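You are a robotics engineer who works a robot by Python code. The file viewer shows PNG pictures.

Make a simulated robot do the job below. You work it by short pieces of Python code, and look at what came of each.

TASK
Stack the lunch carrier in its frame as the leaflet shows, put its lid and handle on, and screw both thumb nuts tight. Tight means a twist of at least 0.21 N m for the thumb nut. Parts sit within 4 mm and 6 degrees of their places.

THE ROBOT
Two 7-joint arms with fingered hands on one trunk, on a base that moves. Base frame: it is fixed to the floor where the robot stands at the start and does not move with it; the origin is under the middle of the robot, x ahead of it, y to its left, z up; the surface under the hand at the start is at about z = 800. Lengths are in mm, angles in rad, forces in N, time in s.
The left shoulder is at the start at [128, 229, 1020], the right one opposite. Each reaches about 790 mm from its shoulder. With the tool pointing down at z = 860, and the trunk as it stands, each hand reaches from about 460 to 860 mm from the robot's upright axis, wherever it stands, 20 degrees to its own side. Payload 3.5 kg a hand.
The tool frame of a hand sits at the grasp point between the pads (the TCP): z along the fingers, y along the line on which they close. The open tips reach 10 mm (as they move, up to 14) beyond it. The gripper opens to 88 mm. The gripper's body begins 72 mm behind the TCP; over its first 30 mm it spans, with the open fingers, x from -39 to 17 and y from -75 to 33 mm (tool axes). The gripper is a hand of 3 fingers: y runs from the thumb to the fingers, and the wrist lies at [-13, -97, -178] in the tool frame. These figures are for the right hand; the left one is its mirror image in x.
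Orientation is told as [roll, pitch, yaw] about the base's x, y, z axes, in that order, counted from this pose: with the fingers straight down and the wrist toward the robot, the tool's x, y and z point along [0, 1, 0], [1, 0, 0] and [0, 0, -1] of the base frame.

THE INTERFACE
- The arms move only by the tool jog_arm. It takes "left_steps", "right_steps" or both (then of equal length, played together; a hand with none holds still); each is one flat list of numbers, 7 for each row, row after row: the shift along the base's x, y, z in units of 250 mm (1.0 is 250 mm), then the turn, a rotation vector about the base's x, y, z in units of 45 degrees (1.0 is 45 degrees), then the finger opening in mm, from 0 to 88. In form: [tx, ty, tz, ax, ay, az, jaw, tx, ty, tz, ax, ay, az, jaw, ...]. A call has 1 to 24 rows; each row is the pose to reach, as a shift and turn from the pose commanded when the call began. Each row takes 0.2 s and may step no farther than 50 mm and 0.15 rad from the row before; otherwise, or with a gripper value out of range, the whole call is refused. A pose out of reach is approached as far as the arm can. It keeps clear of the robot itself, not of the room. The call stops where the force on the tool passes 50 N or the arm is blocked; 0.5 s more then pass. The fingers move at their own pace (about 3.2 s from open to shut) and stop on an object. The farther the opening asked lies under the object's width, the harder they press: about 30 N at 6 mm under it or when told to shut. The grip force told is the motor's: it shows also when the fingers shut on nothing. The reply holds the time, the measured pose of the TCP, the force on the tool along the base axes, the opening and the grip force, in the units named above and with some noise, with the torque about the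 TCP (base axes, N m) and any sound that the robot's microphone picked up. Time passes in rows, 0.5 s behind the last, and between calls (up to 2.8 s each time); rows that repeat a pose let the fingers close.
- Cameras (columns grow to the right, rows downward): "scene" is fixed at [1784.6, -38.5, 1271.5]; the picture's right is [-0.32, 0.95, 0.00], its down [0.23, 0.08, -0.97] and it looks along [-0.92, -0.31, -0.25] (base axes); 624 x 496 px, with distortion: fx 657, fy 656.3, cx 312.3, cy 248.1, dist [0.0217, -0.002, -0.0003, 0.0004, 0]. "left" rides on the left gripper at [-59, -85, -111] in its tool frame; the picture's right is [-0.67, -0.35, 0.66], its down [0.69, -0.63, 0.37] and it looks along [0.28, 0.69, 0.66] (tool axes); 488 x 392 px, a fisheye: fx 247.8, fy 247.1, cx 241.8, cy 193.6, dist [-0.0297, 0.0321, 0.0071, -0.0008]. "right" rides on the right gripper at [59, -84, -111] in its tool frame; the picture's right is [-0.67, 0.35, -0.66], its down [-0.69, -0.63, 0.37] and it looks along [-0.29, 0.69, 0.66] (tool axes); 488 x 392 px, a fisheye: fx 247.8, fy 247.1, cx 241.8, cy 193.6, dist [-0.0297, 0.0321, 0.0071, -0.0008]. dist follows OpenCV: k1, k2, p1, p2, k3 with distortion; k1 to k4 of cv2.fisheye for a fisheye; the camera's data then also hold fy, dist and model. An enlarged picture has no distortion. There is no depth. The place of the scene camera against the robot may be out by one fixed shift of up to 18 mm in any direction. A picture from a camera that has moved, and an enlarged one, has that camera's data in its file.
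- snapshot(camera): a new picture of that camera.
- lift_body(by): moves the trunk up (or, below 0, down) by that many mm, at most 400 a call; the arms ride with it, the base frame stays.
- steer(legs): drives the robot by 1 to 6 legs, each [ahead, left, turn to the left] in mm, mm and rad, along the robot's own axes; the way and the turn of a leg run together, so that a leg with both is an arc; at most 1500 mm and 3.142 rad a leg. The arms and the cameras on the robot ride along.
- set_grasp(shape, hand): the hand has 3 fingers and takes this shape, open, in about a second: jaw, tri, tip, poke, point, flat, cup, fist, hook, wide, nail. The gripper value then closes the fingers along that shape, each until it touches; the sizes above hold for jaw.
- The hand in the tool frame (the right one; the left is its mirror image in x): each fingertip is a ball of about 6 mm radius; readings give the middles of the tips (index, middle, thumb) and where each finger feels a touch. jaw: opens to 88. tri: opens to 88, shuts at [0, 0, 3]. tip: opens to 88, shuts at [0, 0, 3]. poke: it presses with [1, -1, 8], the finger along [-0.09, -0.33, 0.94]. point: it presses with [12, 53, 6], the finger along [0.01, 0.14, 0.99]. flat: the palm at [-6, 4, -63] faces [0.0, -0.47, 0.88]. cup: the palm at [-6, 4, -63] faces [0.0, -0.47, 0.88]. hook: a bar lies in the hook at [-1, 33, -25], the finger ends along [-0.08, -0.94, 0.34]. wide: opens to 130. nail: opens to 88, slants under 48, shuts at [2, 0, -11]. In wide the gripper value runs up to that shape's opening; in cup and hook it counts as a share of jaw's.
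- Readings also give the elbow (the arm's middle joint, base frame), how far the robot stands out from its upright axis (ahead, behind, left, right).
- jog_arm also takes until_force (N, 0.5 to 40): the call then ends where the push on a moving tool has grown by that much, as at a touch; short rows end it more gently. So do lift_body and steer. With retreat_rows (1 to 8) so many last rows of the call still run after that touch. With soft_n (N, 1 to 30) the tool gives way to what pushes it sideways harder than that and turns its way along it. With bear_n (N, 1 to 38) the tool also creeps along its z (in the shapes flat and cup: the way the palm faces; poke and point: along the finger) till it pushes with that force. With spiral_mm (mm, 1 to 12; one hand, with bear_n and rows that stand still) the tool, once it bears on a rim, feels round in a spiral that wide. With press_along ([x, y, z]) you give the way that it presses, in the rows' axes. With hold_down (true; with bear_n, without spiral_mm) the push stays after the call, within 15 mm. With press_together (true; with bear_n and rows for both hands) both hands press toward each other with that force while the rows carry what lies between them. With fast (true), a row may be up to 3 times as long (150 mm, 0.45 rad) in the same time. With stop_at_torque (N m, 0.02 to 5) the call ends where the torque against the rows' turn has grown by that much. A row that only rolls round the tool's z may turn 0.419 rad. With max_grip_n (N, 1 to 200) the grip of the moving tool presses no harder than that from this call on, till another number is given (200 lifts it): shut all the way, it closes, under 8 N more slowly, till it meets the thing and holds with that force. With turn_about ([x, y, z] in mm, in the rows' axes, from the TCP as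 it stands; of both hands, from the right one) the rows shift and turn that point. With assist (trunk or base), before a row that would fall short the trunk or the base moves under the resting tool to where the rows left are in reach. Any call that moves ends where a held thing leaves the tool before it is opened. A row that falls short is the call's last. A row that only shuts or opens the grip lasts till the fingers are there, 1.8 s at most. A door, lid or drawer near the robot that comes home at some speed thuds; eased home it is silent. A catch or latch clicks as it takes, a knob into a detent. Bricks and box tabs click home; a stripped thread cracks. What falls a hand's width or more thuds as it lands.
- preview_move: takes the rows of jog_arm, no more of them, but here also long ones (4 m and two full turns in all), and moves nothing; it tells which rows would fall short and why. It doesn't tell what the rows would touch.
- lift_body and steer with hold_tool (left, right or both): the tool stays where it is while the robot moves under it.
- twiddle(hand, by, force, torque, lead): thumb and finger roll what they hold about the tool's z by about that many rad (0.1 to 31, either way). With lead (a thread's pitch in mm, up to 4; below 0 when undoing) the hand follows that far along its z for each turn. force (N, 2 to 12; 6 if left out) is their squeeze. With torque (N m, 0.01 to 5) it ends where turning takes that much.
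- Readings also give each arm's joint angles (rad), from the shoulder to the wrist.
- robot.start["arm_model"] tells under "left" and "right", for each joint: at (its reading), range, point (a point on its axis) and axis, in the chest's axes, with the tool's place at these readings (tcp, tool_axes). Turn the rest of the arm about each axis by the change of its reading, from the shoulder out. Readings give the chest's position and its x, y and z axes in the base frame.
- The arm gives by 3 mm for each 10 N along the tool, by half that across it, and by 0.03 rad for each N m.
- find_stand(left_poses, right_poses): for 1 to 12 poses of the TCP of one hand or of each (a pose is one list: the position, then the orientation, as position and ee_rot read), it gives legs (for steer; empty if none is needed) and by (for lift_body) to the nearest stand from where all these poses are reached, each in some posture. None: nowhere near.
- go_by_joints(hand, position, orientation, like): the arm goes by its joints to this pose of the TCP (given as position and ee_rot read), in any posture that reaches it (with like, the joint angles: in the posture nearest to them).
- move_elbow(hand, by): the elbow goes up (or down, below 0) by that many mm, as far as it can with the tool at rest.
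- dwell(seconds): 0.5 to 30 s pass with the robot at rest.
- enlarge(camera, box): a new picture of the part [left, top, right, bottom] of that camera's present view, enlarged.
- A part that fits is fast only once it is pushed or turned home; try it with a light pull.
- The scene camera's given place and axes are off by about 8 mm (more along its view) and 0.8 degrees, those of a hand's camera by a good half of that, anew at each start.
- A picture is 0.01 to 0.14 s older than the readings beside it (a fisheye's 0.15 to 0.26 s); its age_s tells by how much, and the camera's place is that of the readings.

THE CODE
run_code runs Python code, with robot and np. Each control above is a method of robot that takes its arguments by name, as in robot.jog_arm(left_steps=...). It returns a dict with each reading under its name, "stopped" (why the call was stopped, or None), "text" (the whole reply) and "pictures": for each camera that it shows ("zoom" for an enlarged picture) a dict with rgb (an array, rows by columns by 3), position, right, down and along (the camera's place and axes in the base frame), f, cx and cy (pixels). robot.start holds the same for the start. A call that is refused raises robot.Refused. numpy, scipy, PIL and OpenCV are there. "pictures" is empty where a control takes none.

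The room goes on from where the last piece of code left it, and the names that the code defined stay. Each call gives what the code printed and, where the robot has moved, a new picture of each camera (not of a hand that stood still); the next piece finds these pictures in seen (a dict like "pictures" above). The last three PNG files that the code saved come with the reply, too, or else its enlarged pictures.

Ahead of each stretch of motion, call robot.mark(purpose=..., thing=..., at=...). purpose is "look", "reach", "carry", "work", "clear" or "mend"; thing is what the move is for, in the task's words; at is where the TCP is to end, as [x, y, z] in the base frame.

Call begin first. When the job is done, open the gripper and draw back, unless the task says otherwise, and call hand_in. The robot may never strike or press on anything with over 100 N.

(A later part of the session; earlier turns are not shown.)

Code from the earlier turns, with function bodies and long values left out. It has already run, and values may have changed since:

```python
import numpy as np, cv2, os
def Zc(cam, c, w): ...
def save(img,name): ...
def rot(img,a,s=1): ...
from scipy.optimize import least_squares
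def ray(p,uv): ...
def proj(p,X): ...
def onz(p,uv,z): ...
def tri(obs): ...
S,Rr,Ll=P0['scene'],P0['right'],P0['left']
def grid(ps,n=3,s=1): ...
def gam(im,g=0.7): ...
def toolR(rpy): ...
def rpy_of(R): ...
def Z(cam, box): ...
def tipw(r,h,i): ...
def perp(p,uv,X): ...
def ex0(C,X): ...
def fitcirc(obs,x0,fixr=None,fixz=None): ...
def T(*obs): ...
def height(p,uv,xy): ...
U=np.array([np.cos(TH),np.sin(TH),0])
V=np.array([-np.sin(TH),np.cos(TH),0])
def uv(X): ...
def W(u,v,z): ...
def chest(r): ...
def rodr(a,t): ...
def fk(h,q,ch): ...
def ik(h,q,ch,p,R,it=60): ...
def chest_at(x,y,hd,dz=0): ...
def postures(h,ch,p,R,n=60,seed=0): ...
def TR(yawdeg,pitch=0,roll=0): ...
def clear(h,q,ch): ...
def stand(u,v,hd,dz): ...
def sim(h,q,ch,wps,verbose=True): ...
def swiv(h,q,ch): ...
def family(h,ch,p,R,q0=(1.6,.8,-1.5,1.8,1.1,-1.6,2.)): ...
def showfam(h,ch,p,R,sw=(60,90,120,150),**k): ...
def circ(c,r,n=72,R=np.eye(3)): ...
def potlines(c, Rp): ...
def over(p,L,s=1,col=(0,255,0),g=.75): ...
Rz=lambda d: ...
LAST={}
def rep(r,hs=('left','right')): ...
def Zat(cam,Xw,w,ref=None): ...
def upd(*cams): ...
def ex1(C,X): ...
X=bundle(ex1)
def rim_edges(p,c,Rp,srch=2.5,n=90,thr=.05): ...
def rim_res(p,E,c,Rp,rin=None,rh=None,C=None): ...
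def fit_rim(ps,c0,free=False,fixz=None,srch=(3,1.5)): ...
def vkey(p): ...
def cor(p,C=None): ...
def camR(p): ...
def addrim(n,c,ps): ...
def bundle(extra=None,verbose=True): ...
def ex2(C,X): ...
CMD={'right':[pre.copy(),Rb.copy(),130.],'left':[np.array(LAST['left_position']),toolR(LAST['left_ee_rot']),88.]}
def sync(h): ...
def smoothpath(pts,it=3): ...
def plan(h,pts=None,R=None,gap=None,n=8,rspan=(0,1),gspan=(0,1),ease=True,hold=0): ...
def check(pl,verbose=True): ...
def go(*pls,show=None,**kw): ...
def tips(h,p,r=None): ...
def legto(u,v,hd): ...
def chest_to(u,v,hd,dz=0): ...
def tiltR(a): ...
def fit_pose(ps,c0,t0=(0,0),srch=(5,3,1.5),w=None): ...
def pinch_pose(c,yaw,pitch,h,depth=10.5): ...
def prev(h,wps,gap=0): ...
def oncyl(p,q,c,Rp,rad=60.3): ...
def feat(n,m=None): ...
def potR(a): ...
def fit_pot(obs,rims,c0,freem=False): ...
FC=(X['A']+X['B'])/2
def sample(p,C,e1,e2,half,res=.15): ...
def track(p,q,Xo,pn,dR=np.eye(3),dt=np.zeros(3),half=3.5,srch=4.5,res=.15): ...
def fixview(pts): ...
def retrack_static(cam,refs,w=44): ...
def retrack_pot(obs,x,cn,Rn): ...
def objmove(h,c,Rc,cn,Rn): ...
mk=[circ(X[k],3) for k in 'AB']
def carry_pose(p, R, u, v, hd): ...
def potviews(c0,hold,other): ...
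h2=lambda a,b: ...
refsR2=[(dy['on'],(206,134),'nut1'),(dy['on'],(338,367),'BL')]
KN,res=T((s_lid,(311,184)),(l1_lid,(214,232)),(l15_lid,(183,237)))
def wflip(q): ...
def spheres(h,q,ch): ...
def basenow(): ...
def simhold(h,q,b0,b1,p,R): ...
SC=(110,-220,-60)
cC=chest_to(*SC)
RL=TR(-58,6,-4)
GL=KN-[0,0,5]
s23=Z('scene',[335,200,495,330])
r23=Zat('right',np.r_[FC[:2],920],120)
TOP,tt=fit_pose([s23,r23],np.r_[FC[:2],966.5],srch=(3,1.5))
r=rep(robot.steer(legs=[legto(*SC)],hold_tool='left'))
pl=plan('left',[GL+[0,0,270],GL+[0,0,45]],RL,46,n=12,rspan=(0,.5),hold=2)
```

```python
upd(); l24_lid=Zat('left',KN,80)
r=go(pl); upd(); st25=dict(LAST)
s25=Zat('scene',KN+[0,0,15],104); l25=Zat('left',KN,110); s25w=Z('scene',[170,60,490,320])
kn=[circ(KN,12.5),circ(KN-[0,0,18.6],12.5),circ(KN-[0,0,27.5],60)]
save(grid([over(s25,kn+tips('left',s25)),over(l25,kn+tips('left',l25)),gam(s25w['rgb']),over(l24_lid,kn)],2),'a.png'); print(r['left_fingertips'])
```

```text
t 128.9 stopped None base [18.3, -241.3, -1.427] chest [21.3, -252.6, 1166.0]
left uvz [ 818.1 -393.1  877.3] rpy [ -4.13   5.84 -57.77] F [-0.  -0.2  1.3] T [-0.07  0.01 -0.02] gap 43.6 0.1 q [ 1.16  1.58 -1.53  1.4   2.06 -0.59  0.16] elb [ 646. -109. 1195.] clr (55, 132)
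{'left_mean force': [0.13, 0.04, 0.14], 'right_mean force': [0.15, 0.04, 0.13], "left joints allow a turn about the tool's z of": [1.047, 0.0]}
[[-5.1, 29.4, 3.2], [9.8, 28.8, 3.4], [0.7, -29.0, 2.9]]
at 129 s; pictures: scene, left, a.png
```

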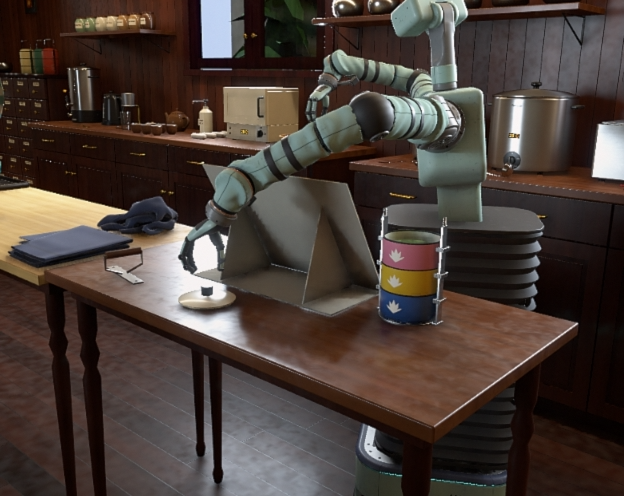

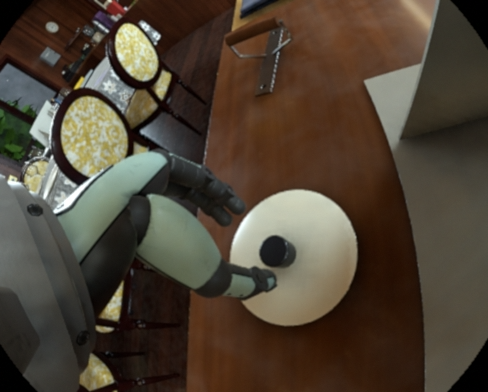

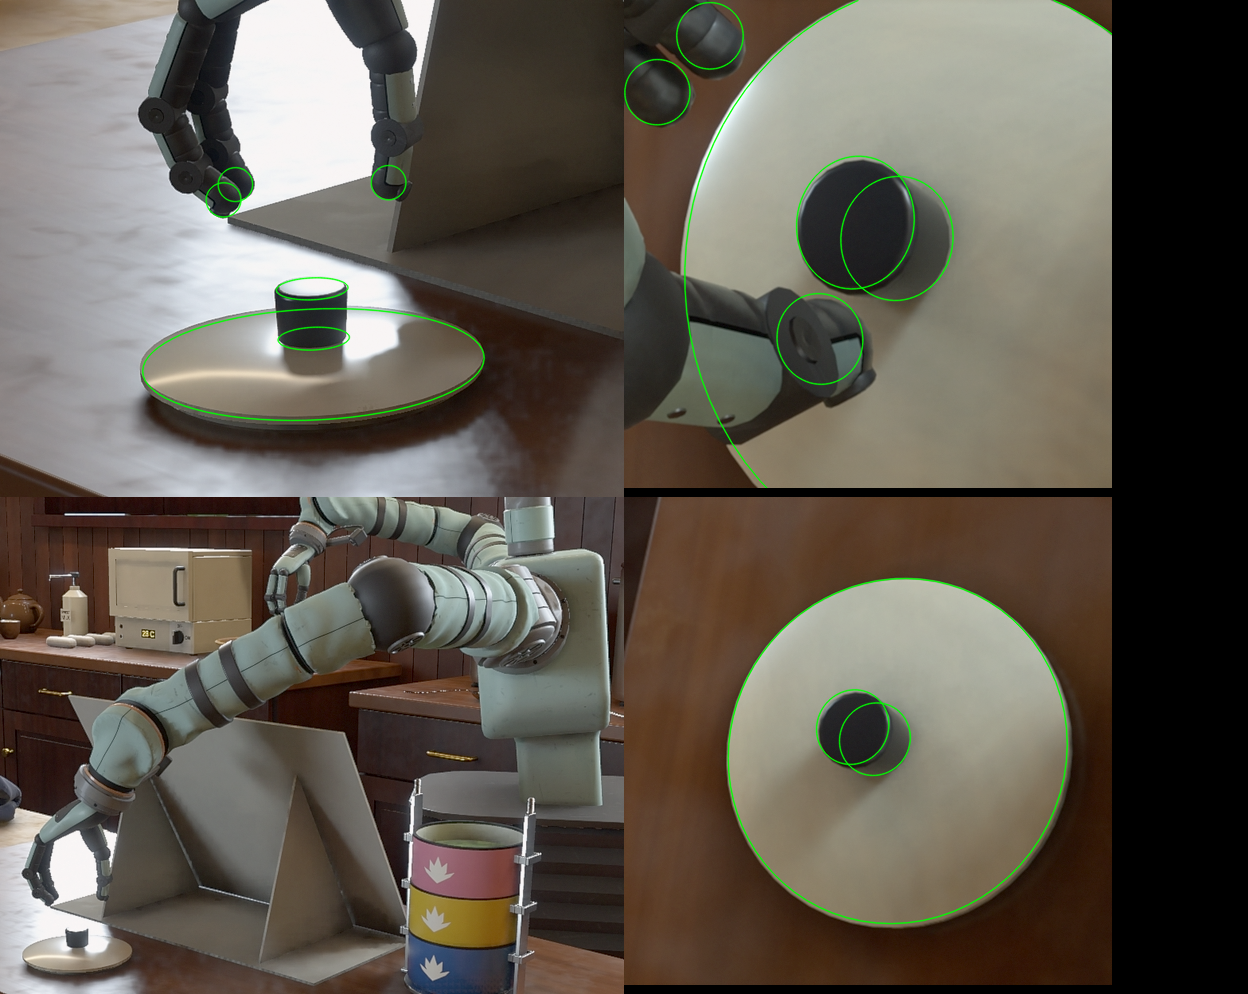

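```python
tg=np.r_[KN[:2],828.3]+.3*V-RL@[1.3,0,3]
off=np.array(LAST['left_position'])-CMD['left'][0]; CMD['left'][0]+=off*.7
r=go(plan('left',tg,RL,46,n=4),until_force=5); assert r['stopped'] is None
r=go(plan('left',None,None,0,n=1,hold=1),max_grip_n=16); print(r['left_fingertips'])
assert r['left_grasp_force']>8 and r['left_finger_gap']>15
robot.mark(purpose='carry',thing='lid onto the pink pot',at=[float(TOP[0]),float(TOP[1]),991])
r=go(plan('left',CMD['left'][0]+[0,0,35],None,None,n=4,hold=2)); print(r['left_fingertips'])
upd(); K0=KN+[0,0,35]
def lidlines(K,R=np.eye(3)): return [circ(K,12.5,R=R),circ(K-R@[0,0,18.6],12.5,R=R),circ(K-R@[0,0,27.5],60.3,R=R)]
s26=Zat('scene',K0,104); l26=Zat('left',K0-[0,0,20],190)
save(grid([over(s26,lidlines(K0),1.4),over(l26,lidlines(K0),1.4)],2),'a.png')
```

```text
t 131.7 stopped None base [18.3, -241.3, -1.427] chest [21.3, -252.7, 1166.0]
left uvz [ 817.2 -395.1  830.9] rpy [ -4.01   5.84 -57.77] F [-0.5 -0.1 -0.9] T [-0.02 -0.02 -0.03] gap 43.6 0.0 q [ 1.07  1.5  -1.52  1.33  2.05 -0.5   0.11] elb [ 649. -121. 1173.] clr (31, 113)
{"left joints allow a turn about the tool's z of": [0.873, 0.0]}
t 133.6 stopped None base [18.3, -241.3, -1.427] chest [21.3, -252.7, 1166.0]
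left uvz [ 817.2 -395.1  830.8] rpy [ -4.13   5.79 -57.83] F [-0.3  0.4 -0.5] T [-0.   -0.04  0.  ] gap 20.7 11.3 q [ 1.07  1.5  -1.52  1.33  2.05 -0.5   0.1 ] elb [ 649. -120. 1171.] clr (31, 113)
{'left_mean force': [-0.04, -0.02, 0.17], 'left_touch': [[-3.7, 12.2, 3.4], [7.8, 11.6, 3.0], [1.0, -11.9, 0.6]], 'right_mean force': [0.1, 0.14, -0.21], "left joints allow a turn about the tool's z of": [0.873, 0.0]}
[[-5.0, 15.0, 2.8], [9.2, 16.2, 3.2], [-0.1, -14.9, 2.1]]
t 134.8 stopped None base [18.3, -241.3, -1.427] chest [21.5, -252.7, 1166.0]
left uvz [ 816.3 -394.4  866.1] rpy [ -4.13   5.79 -57.83] F [-0.1 -0.  -1.4] T [ 0.   -0.01  0.03] gap 19.5 15.9 q [ 1.12  1.56 -1.51  1.39  2.04 -0.58  0.16] elb [ 651. -109. 1187.] clr (50, 127)
{'left_mean force': [0.14, 0.69, -1.03], 'left_touch': [[-3.3, 11.0, 3.2], [8.1, 13.7, 3.1], [-0.1, -11.9, 2.2]], 'right_mean force': [-0.15, 0.3, -0.2], "left joints allow a turn about the tool's z of": [1.047, 0.0]}
[[-5.0, 15.0, 2.8], [9.2, 16.2, 3.2], [-1.0, -15.1, 1.8]]
at 135 s; pictures: scene, left, a.png
```

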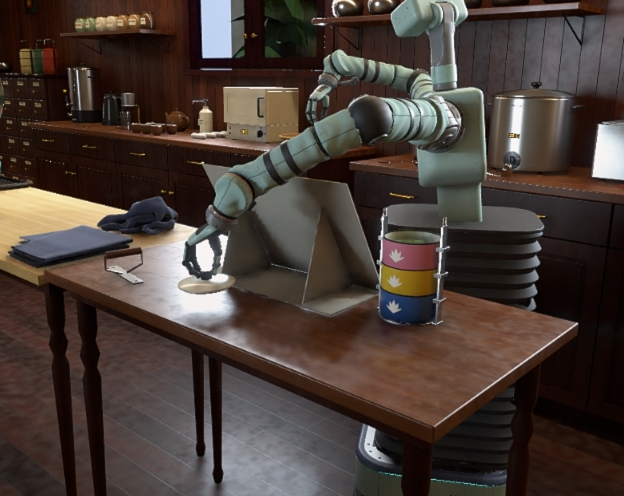

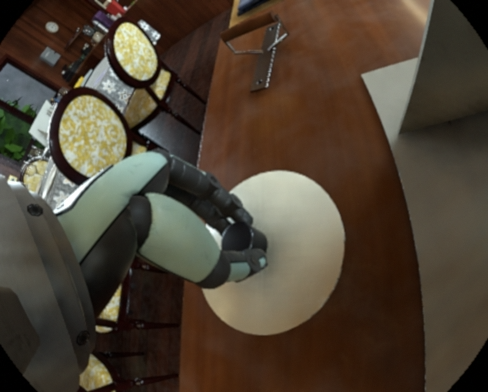

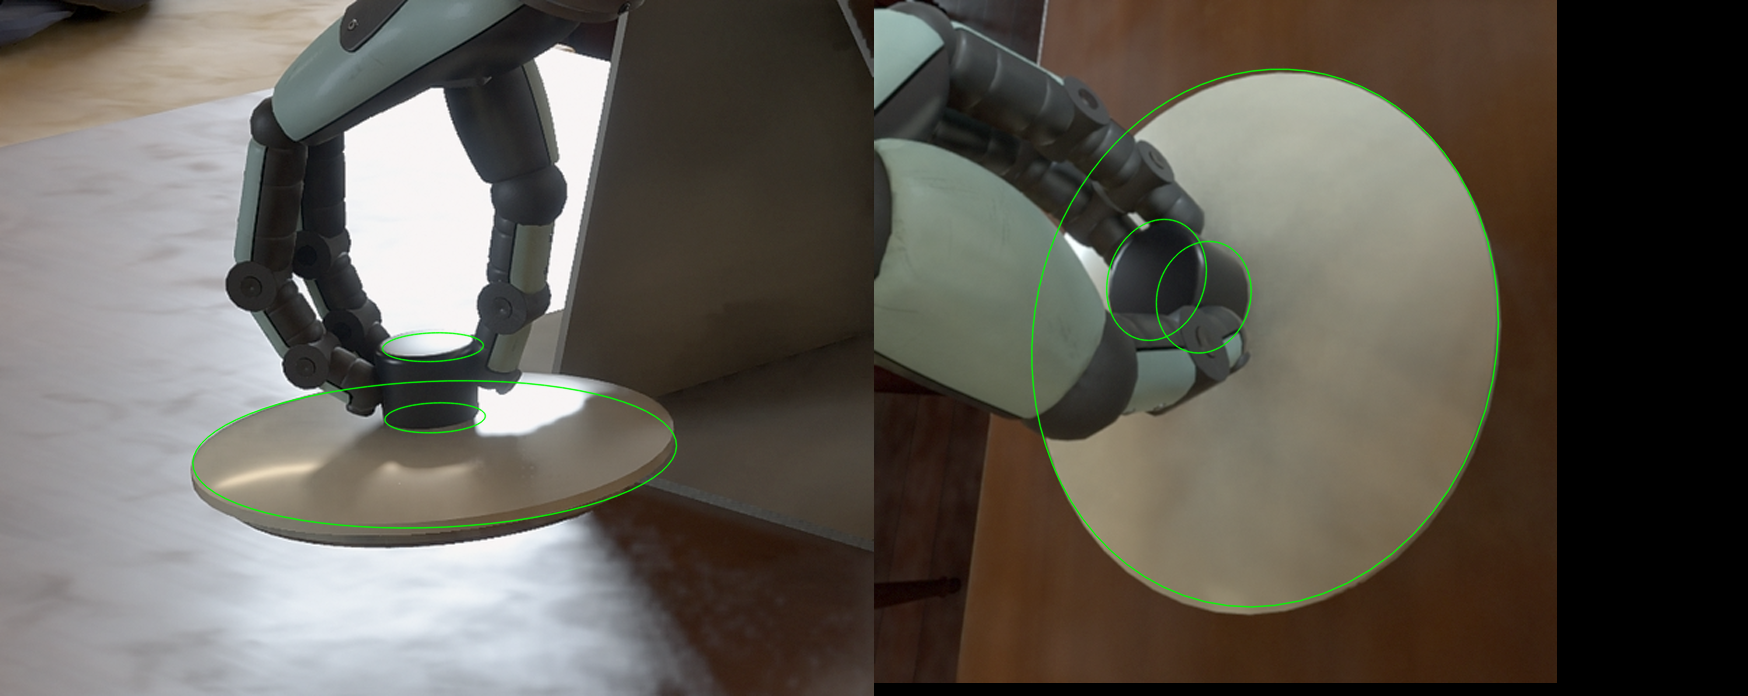

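```python
SC2=(100,-380,-15)
lp,lR=carry_pose(W(610,-34,1135),TR(-15,4,-4),*SC2); print(uv(lp))
pl=plan('left',[CMD['left'][0]+[0,0,255],lp],lR,None,n=12,rspan=(.5,1)); check(pl)
r=go(pl); assert r['stopped'] is None and r['left_finger_gap']>15
r=rep(robot.steer(legs=[legto(*SC2)])); assert r['stopped'] is None
sync('left'); sync('right')
pl=plan('left',[np.r_[TOP[:2],1100],np.r_[TOP[:2],1052]],TR(-15,4,-4),None,n=5,hold=3); check(pl)
```

```text
[ 715.012 -326.202 1135.   ]
left step 37.0 0.009 clear [ 43 129] err 0.000 [ 1.59  2.12 -1.3   1.93  2.25 -1.29  0.6 ] | every row is in reach
t 137.8 stopped None base [18.3, -241.3, -1.427] chest [20.1, -254.4, 1164.7]
left uvz [ 714.8 -329.2 1134. ] rpy [ -4.01   3.9  -59.32] F [ 0.3  0.3 -1. ] T [-0.04  0.01  0.02] gap 19.1 15.8 q [ 1.62  2.12 -1.32  1.94  2.25 -1.3   0.6 ] elb [ 573.   16. 1274.] clr (68, 205)
{'left_touch': [[-3.0, 11.7, 2.5], [8.8, 12.6, 2.8], [-0.3, -12.1, 2.4]], "left joints allow a turn about the tool's z of": [0.698, -1.396]}
t 140.4 stopped None base [-53.6, -387.7, -0.651] chest [-43.6, -396.1, 1163.5]
left uvz [ 610.   -37.2 1133.6] rpy [ -4.13   3.9  -15.08] F [ 0.2 -0.6 -1.9] T [-0.04  0.03 -0.02] gap 19.1 16.2 q [ 1.62  2.13 -1.32  1.94  2.26 -1.3   0.6 ] elb [ 266.  109. 1276.] clr (118, 131)
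right uvz [ 428.3 -804.2 1128.4] rpy [ 0.4  -0.46 39.92] F [-0.2  0.1 -0.3] T [-0.02  0.03  0.01] gap 16.7 0.1 q [ 1.04  1.79 -0.61  1.91  2.59 -1.37 -0.11] elb [  82. -919. 1250.] clr (305, 686)
{'left_touch': [[-3.5, 11.5, 2.6], [8.1, 11.4, 3.3], [-0.5, -12.0, 2.1]]}
left step 20.7 0.001 clear [100  68] err 0.000 [ 1.54  2.18 -1.52  2.08  2.05 -0.98  0.52] | every row is in reach
at 140 s; pictures: scene, right, left
```

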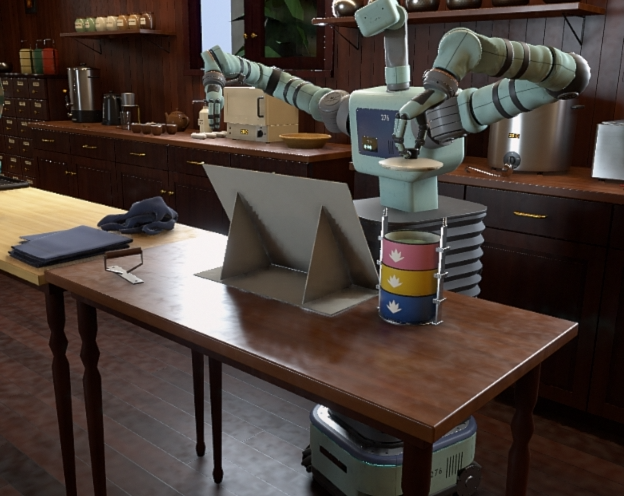

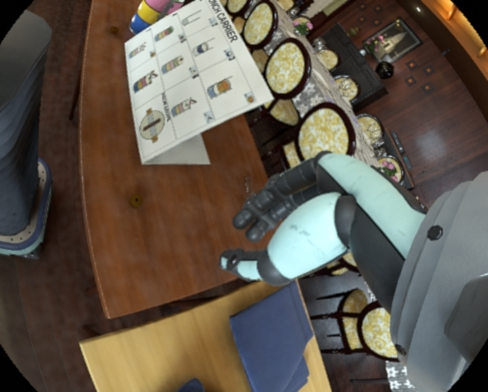

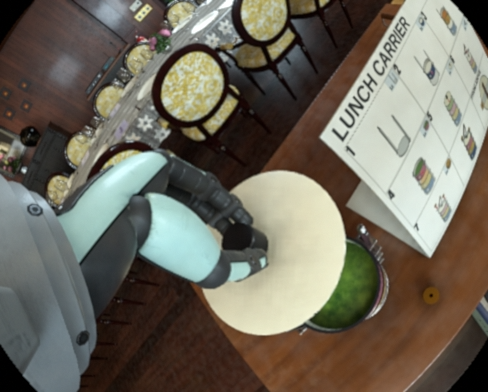

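```python
r=go(pl); upd()
K0=np.array(LAST['left_position'])+toolR(LAST['left_ee_rot'])@[1.3,0,3]+[0,0,8]
s27=Zat('scene',K0-[0,0,45],104); l27=Zat('left',K0-[0,0,20],190); l27n=Zat('left',(X['nut1']+X['BL'])/2,70); l27t=Zat('left',X['TL'],50)
save(over(s27,lidlines(K0),2),'a.png'); save(grid([over(l27,lidlines(K0)),gam(l27n['rgb']),gam(l27t['rgb'])]),'b.png')
```

```text
t 142.7 stopped None base [-53.6, -387.6, -0.651] chest [-43.7, -397.1, 1164.6]
left uvz [ 594.   -35.2 1050.7] rpy [ -4.07   3.9  -15.08] F [-0.3  0.2 -1.4] T [0.   0.02 0.01] gap 19.1 16.2 q [ 1.51  2.19 -1.5   2.08  2.06 -0.96  0.5 ] elb [ 248.  110. 1276.] clr (100, 68)
{'left_mean force': [-0.02, -0.05, -1.03], 'left_touch': [[-2.5, 11.4, 3.5], [7.9, 12.0, 3.2], [0.2, -11.4, 1.7]], 'right_mean force': [0.01, -0.06, 0.05], "left joints allow a turn about the tool's z of": [0.873, -1.571]}
at 143 s; pictures: scene, left, a.png, b.png
```

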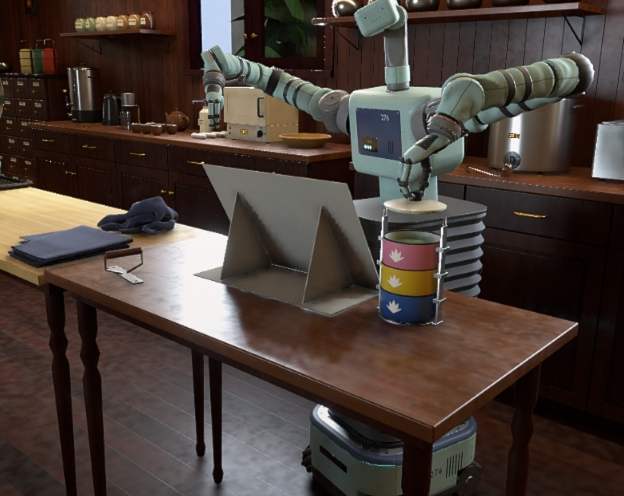

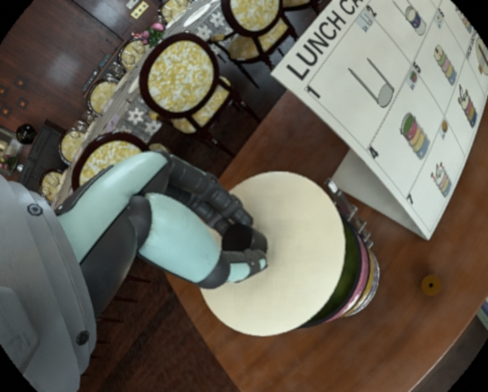

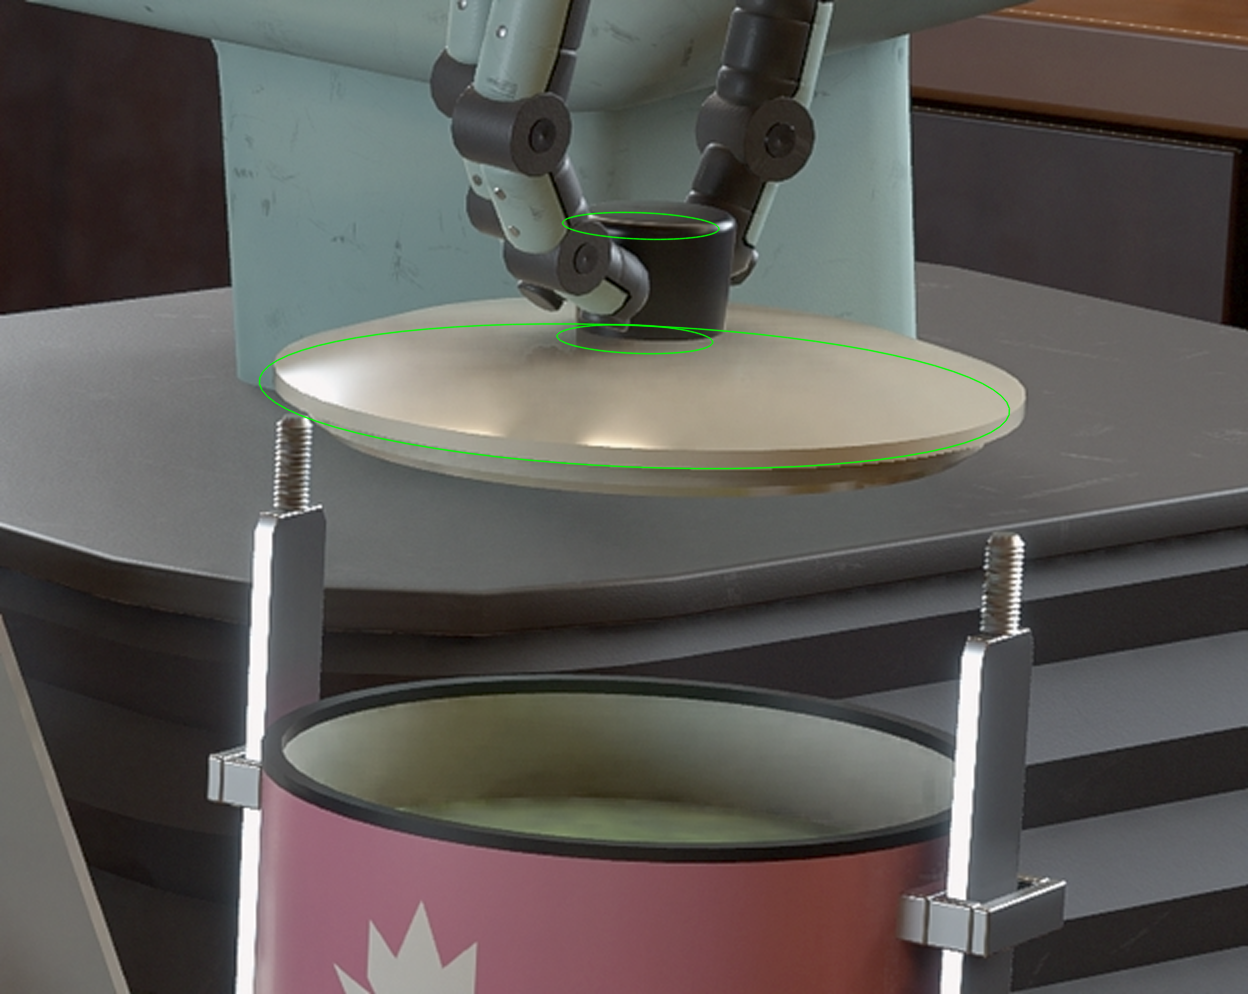

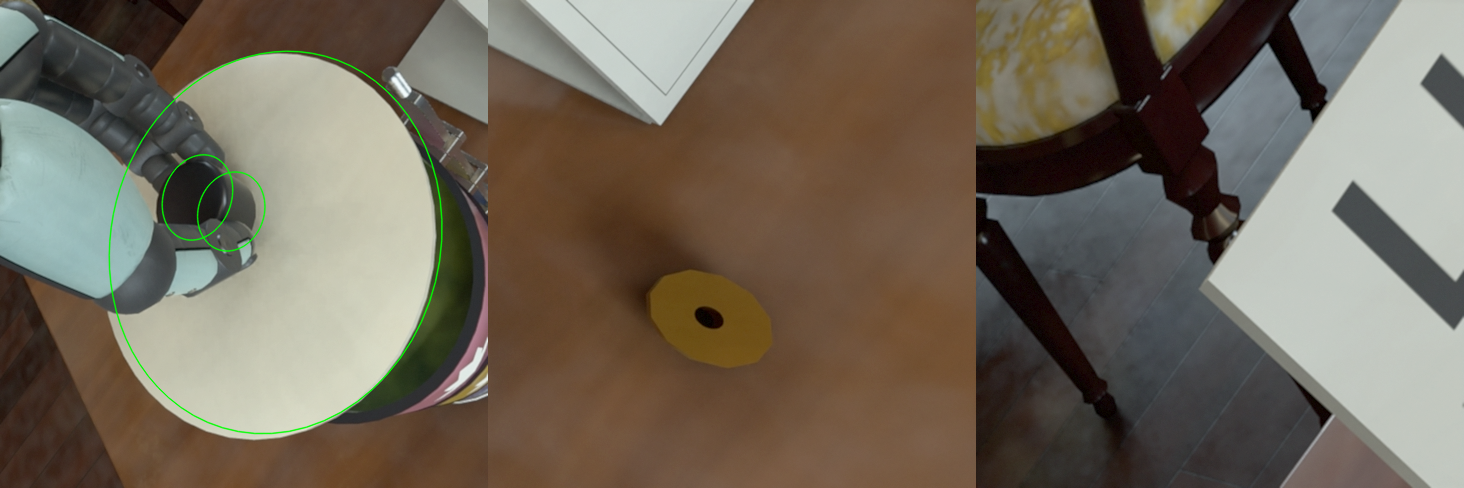

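```python
fixview([(l27n,(221,317),X['nut1']),(l27n,(173,123),X['BL']),(l27t,(233,278),X['TL']),(l27,(390,73),X['A'])])
ob=[(l27,[(285,54),(435,245),(255,439),(111,325),(385,95),(400,352),(185,88),(160,405)]),(s27,[h2(*q) for q in [(275,365),(1026,395),(700,451),(500,440),(900,439),(350,410)]])]
def f(x):
    R=potR([x[3],x[4],0]); out=[]
    for p,E in ob: out+=list(rim_res(p,np.array(E,float),x[:3],R,60.3,1e-6))
    out+=list(perp(cor(s27),h2(657,212),x[:3]+R@[0,0,27.5]))
    return np.array(out)
s_=least_squares(f,np.r_[K0-[0,0,27.5],0,0]); xl=s_.x; print(uv(xl[:3]),xl[3:],s_.fun.round(1)); print(uv(TOP)); fit_rim([s27],TOP,fixz=965.8,srch=(2,1.2))
```

```text
left view [-0.432 -0.459 -2.263 -0.005  0.017  0.055] [0.1, 0.4, 0.3, 0.5]
[ 593.12   -32.019 1031.134] [0.162 0.145] [ 0.4  0.2 -0.2  0.5  1.1 -0.1  0.4  0.7 -0.2  0.2  0.2  0.4 -0.1 -0.  -0.1 -0.4  0.7]
[591.873 -32.365 965.619]
[ 517.048 -258.293  961.676   56.72     1.5  ] [576.411 -42.477 961.676] [85] [0.28]
at 143 s; pictures: none, as the robot has not moved
```

```python
tp=CMD['left'][0]-1.2*U-.5*V-[0,0,66]
r=go(plan('left',[tp+[0,0,58],tp],None,None,n=14,ease=False),until_force=5); upd()
K1=np.r_[TOP[:2],996.3]
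s28=Zat('scene',K1-[0,0,30],104); l28=Zat('left',K1-[0,0,30],200)
save(over(s28,lidlines(K1)[2:],2),'a.png'); save(over(l28,lidlines(K1)[2:],1.5),'b.png')
```

```text
t 146.3 stopped stopped in row 14 (left hand): the force on the tool changed by as much as was asked; the commanded pose now lies on the row's line, as far along as the tool got base [-53.6, -387.6, -0.651] chest [-43.8, -397.2, 1164.6]
left uvz [590.8 -32.6 990.8] rpy [ -4.01   3.9  -15.08] F [1.  0.5 1.2] T [0.02 0.02 0.04] gap 19.2 15.5 q [ 1.41  2.15 -1.61  2.11  1.86 -0.72  0.49] elb [ 262.  108. 1272.] clr (96, 55)
{'left_touch': [[-3.5, 10.8, 3.9], [8.8, 11.8, 2.4], [0.3, -11.4, 2.6]], "left joints allow a turn about the tool's z of": [0.873, -1.571], 'stopped in row 14 (left hand)': "the force on the tool changed by as much as was asked; the commanded pose now lies on the row's line, as far along as the tool got"}
at 146 s; pictures: scene, left, a.png, b.png
```

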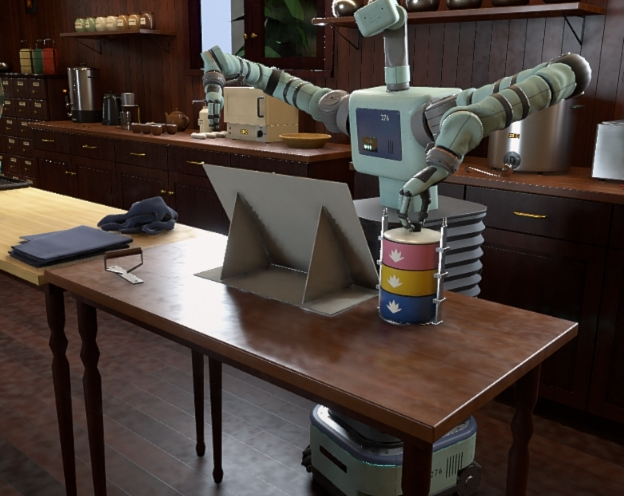

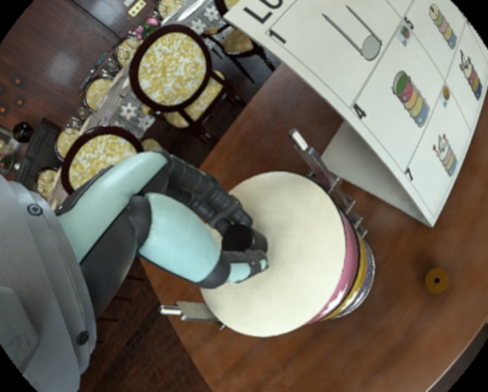

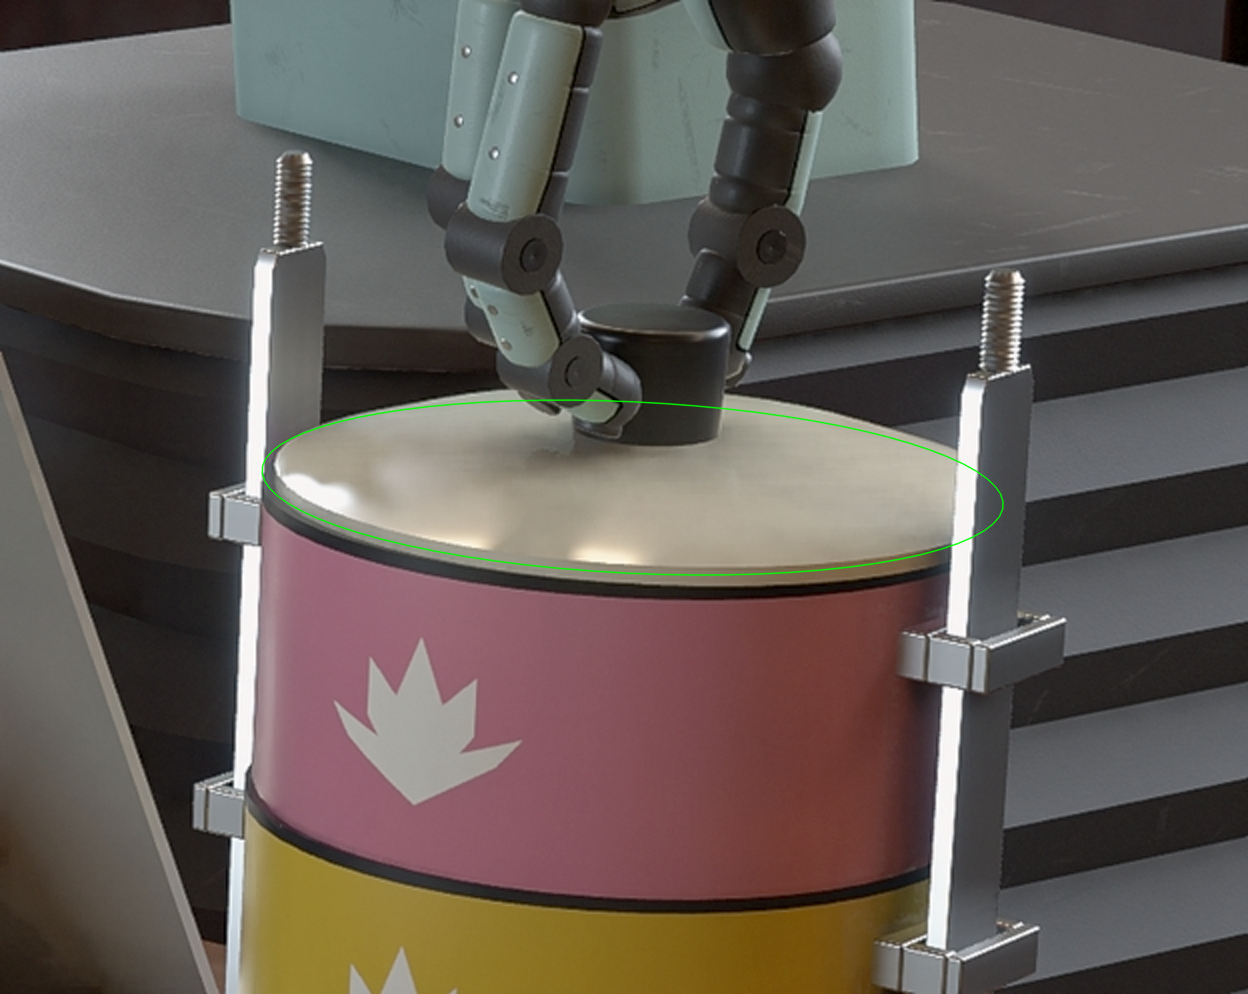

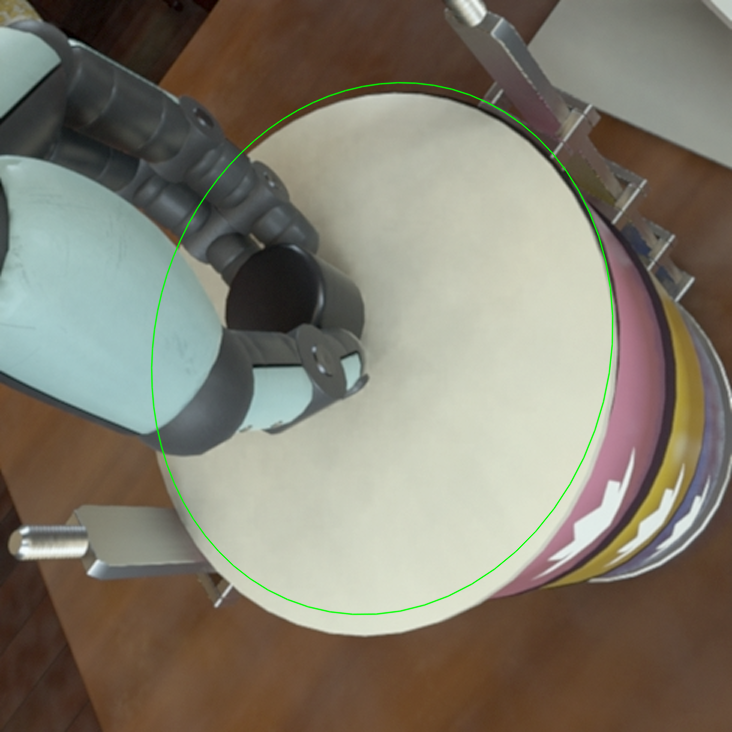

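```python
l28A=Zat('left',X['A'],44); l28B=Zat('left',X['B'],44); l28n=Zat('left',(X['nut1']+X['BL'])/2,76)
save(gam(grid([l28A,l28B,l28n])),'a.png'); save(gam(cv2.resize(Zat('scene',np.r_[TOP[:2],968],70)['rgb'],None,fx=2,fy=2,interpolation=cv2.INTER_CUBIC)),'b.png')
```

```text
at 146 s; pictures: a.png, b.png
```

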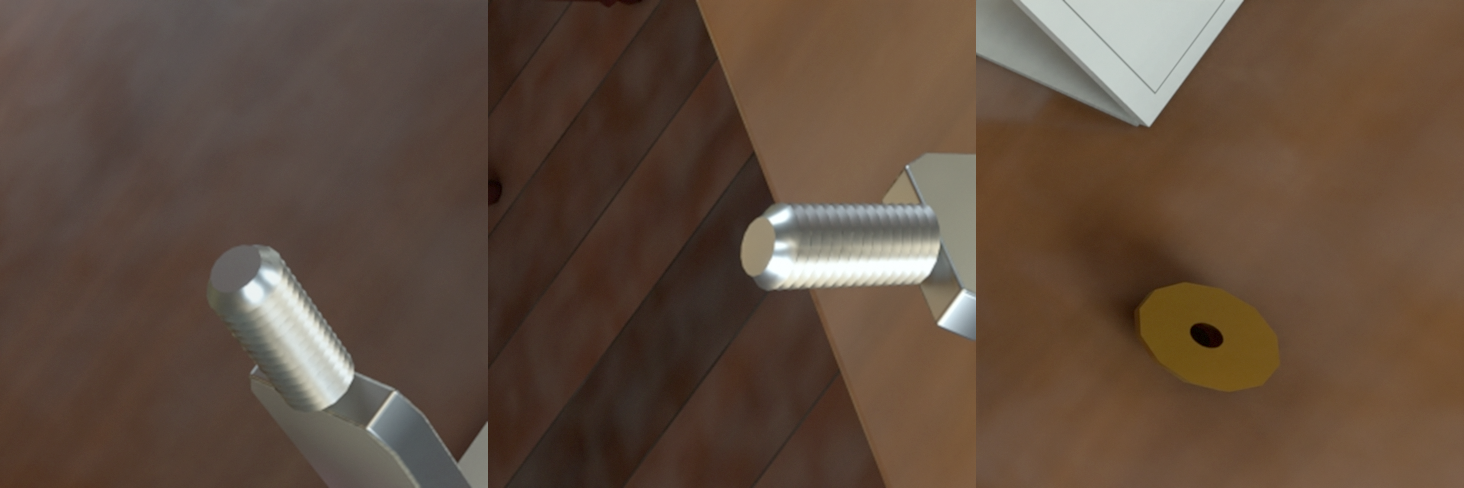

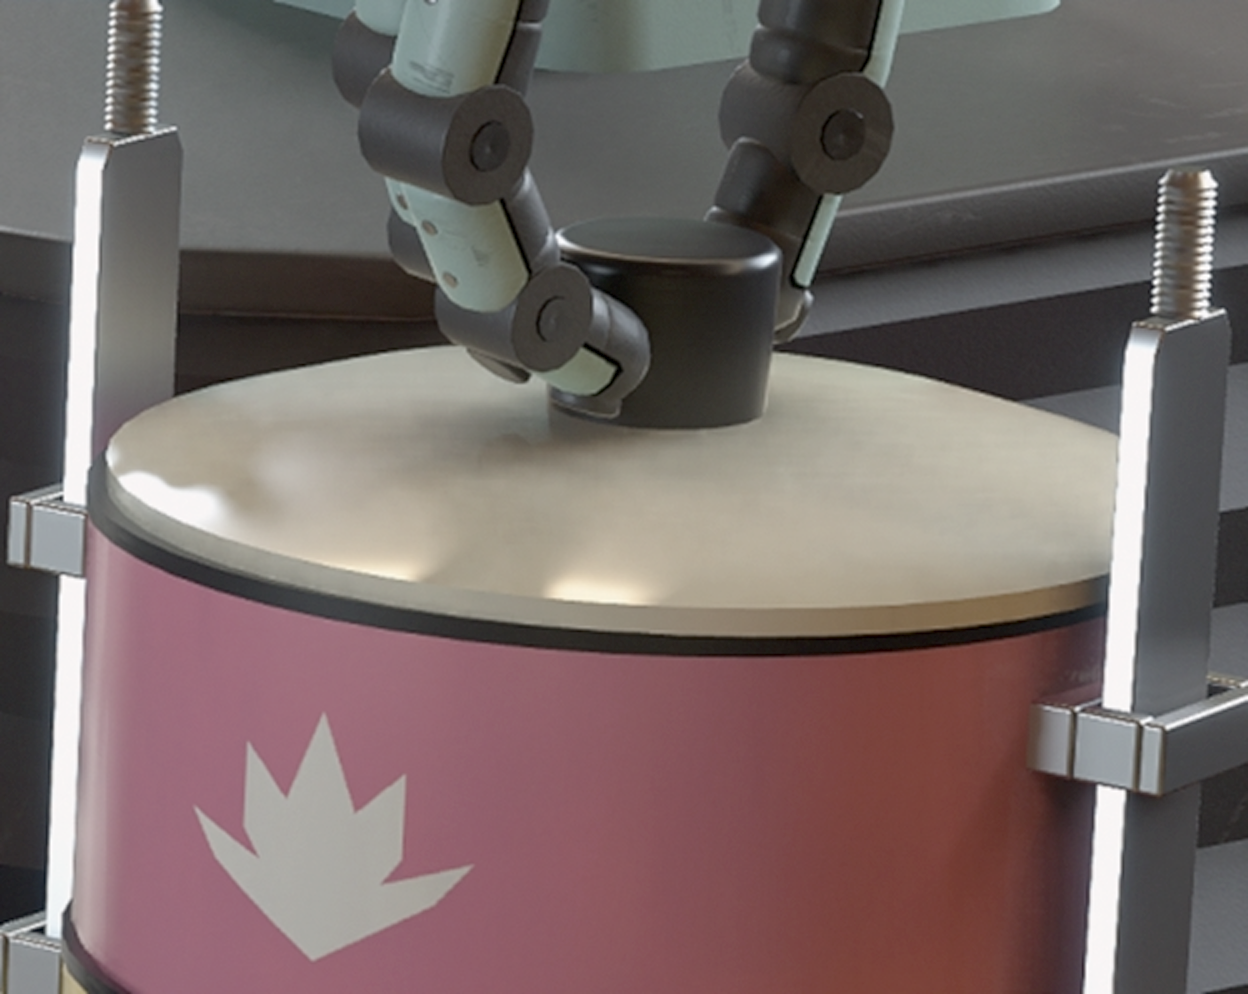

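```python
fixview([(l28A,(235,268),X['A']),(l28B,(270,246),X['B']),(l28n,(231,335),X['nut1']),(l28n,(173,125),X['BL'])])
h15=lambda a,b:((a+.5)/1.5-.5,(b+.5)/1.5-.5)
ob=[(l28,[h15(*q) for q in [(400,93),(365,636),(157,455),(617,330),(550,158),(560,535),(262,143),(230,583)]]),(s28,[h2(*q) for q in [(274,466),(700,569),(500,554),(900,557),(350,519)]])]
def f(x):
    R=potR([x[3],x[4],0]); out=[]
    for p,E in ob: out+=list(rim_res(p,np.array(E,float),x[:3],R,60.3,1e-6))
    out+=list(perp(cor(s28),h2(652,317),x[:3]+R@[0,0,27.5]))
    return np.array(out)
s_=least_squares(f,np.r_[K1-[0,0,27.5],0,0]); xl=s_.x; print(uv(xl[:3]),xl[3:],s_.fun.round(1),uv(xl[:3]-FC))
```

```text
left view [-0.159 -1.529  0.063  0.025  0.019  0.031] [0.2, 0.4, 0.1, 0.2]
[589.894 -31.206 969.346] [-0.03  -0.361] [ 0.2 -0.1  0.4 -0.1  0.4  0.4  0.2  0.3  0.1  0.1  0.2  0.1  0.  -0.  -0.1  0.2] [ -1.831   2.616 -44.635]
at 146 s; pictures: none, as the robot has not moved
```

```python
r=go(plan('left',CMD['left'][0]+1.7*U-2.4*V+[0,0,.2],None,None,n=2,hold=1)); upd()
s29=Zat('scene',K1-[0,0,30],104); l29=Zat('left',K1-[0,0,30],200)
refsL3=[(l28A,(235,268),'A'),(l28B,(270,246),'B'),(l28n,(231,335),'nut1')]
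retrack_static('left',refsL3)
K2=np.r_[FC[:2],996.8]
save(grid([over(s29,lidlines(K2)[2:],1.4),over(l29,lidlines(K2)[2:],1.4)],2),'a.png')
```

```text
t 147.1 stopped None base [-53.6, -387.6, -0.651] chest [-44.2, -397.1, 1164.6]
left uvz [591.6 -35.2 989.5] rpy [ -4.01   3.9  -15.08] F [-0.2  0.2  0.1] T [ 0.01  0.06 -0.02] gap 19.2 16.4 q [ 1.41  2.14 -1.61  2.11  1.85 -0.72  0.5 ] elb [ 264.  108. 1275.] clr (95, 54)
{'left_touch': [[-3.4, 10.8, 2.8], [7.7, 12.6, 3.3], [0.2, -12.1, 1.6]], "left joints allow a turn about the tool's z of": [0.873, -1.571]}
A 1.0 B 0.99 nut1 0.99 left view [-0.419  0.302  0.47  -0.006  0.007  0.046] [0.4, 0.3, 0.1]
at 147 s; pictures: scene, a.png
```

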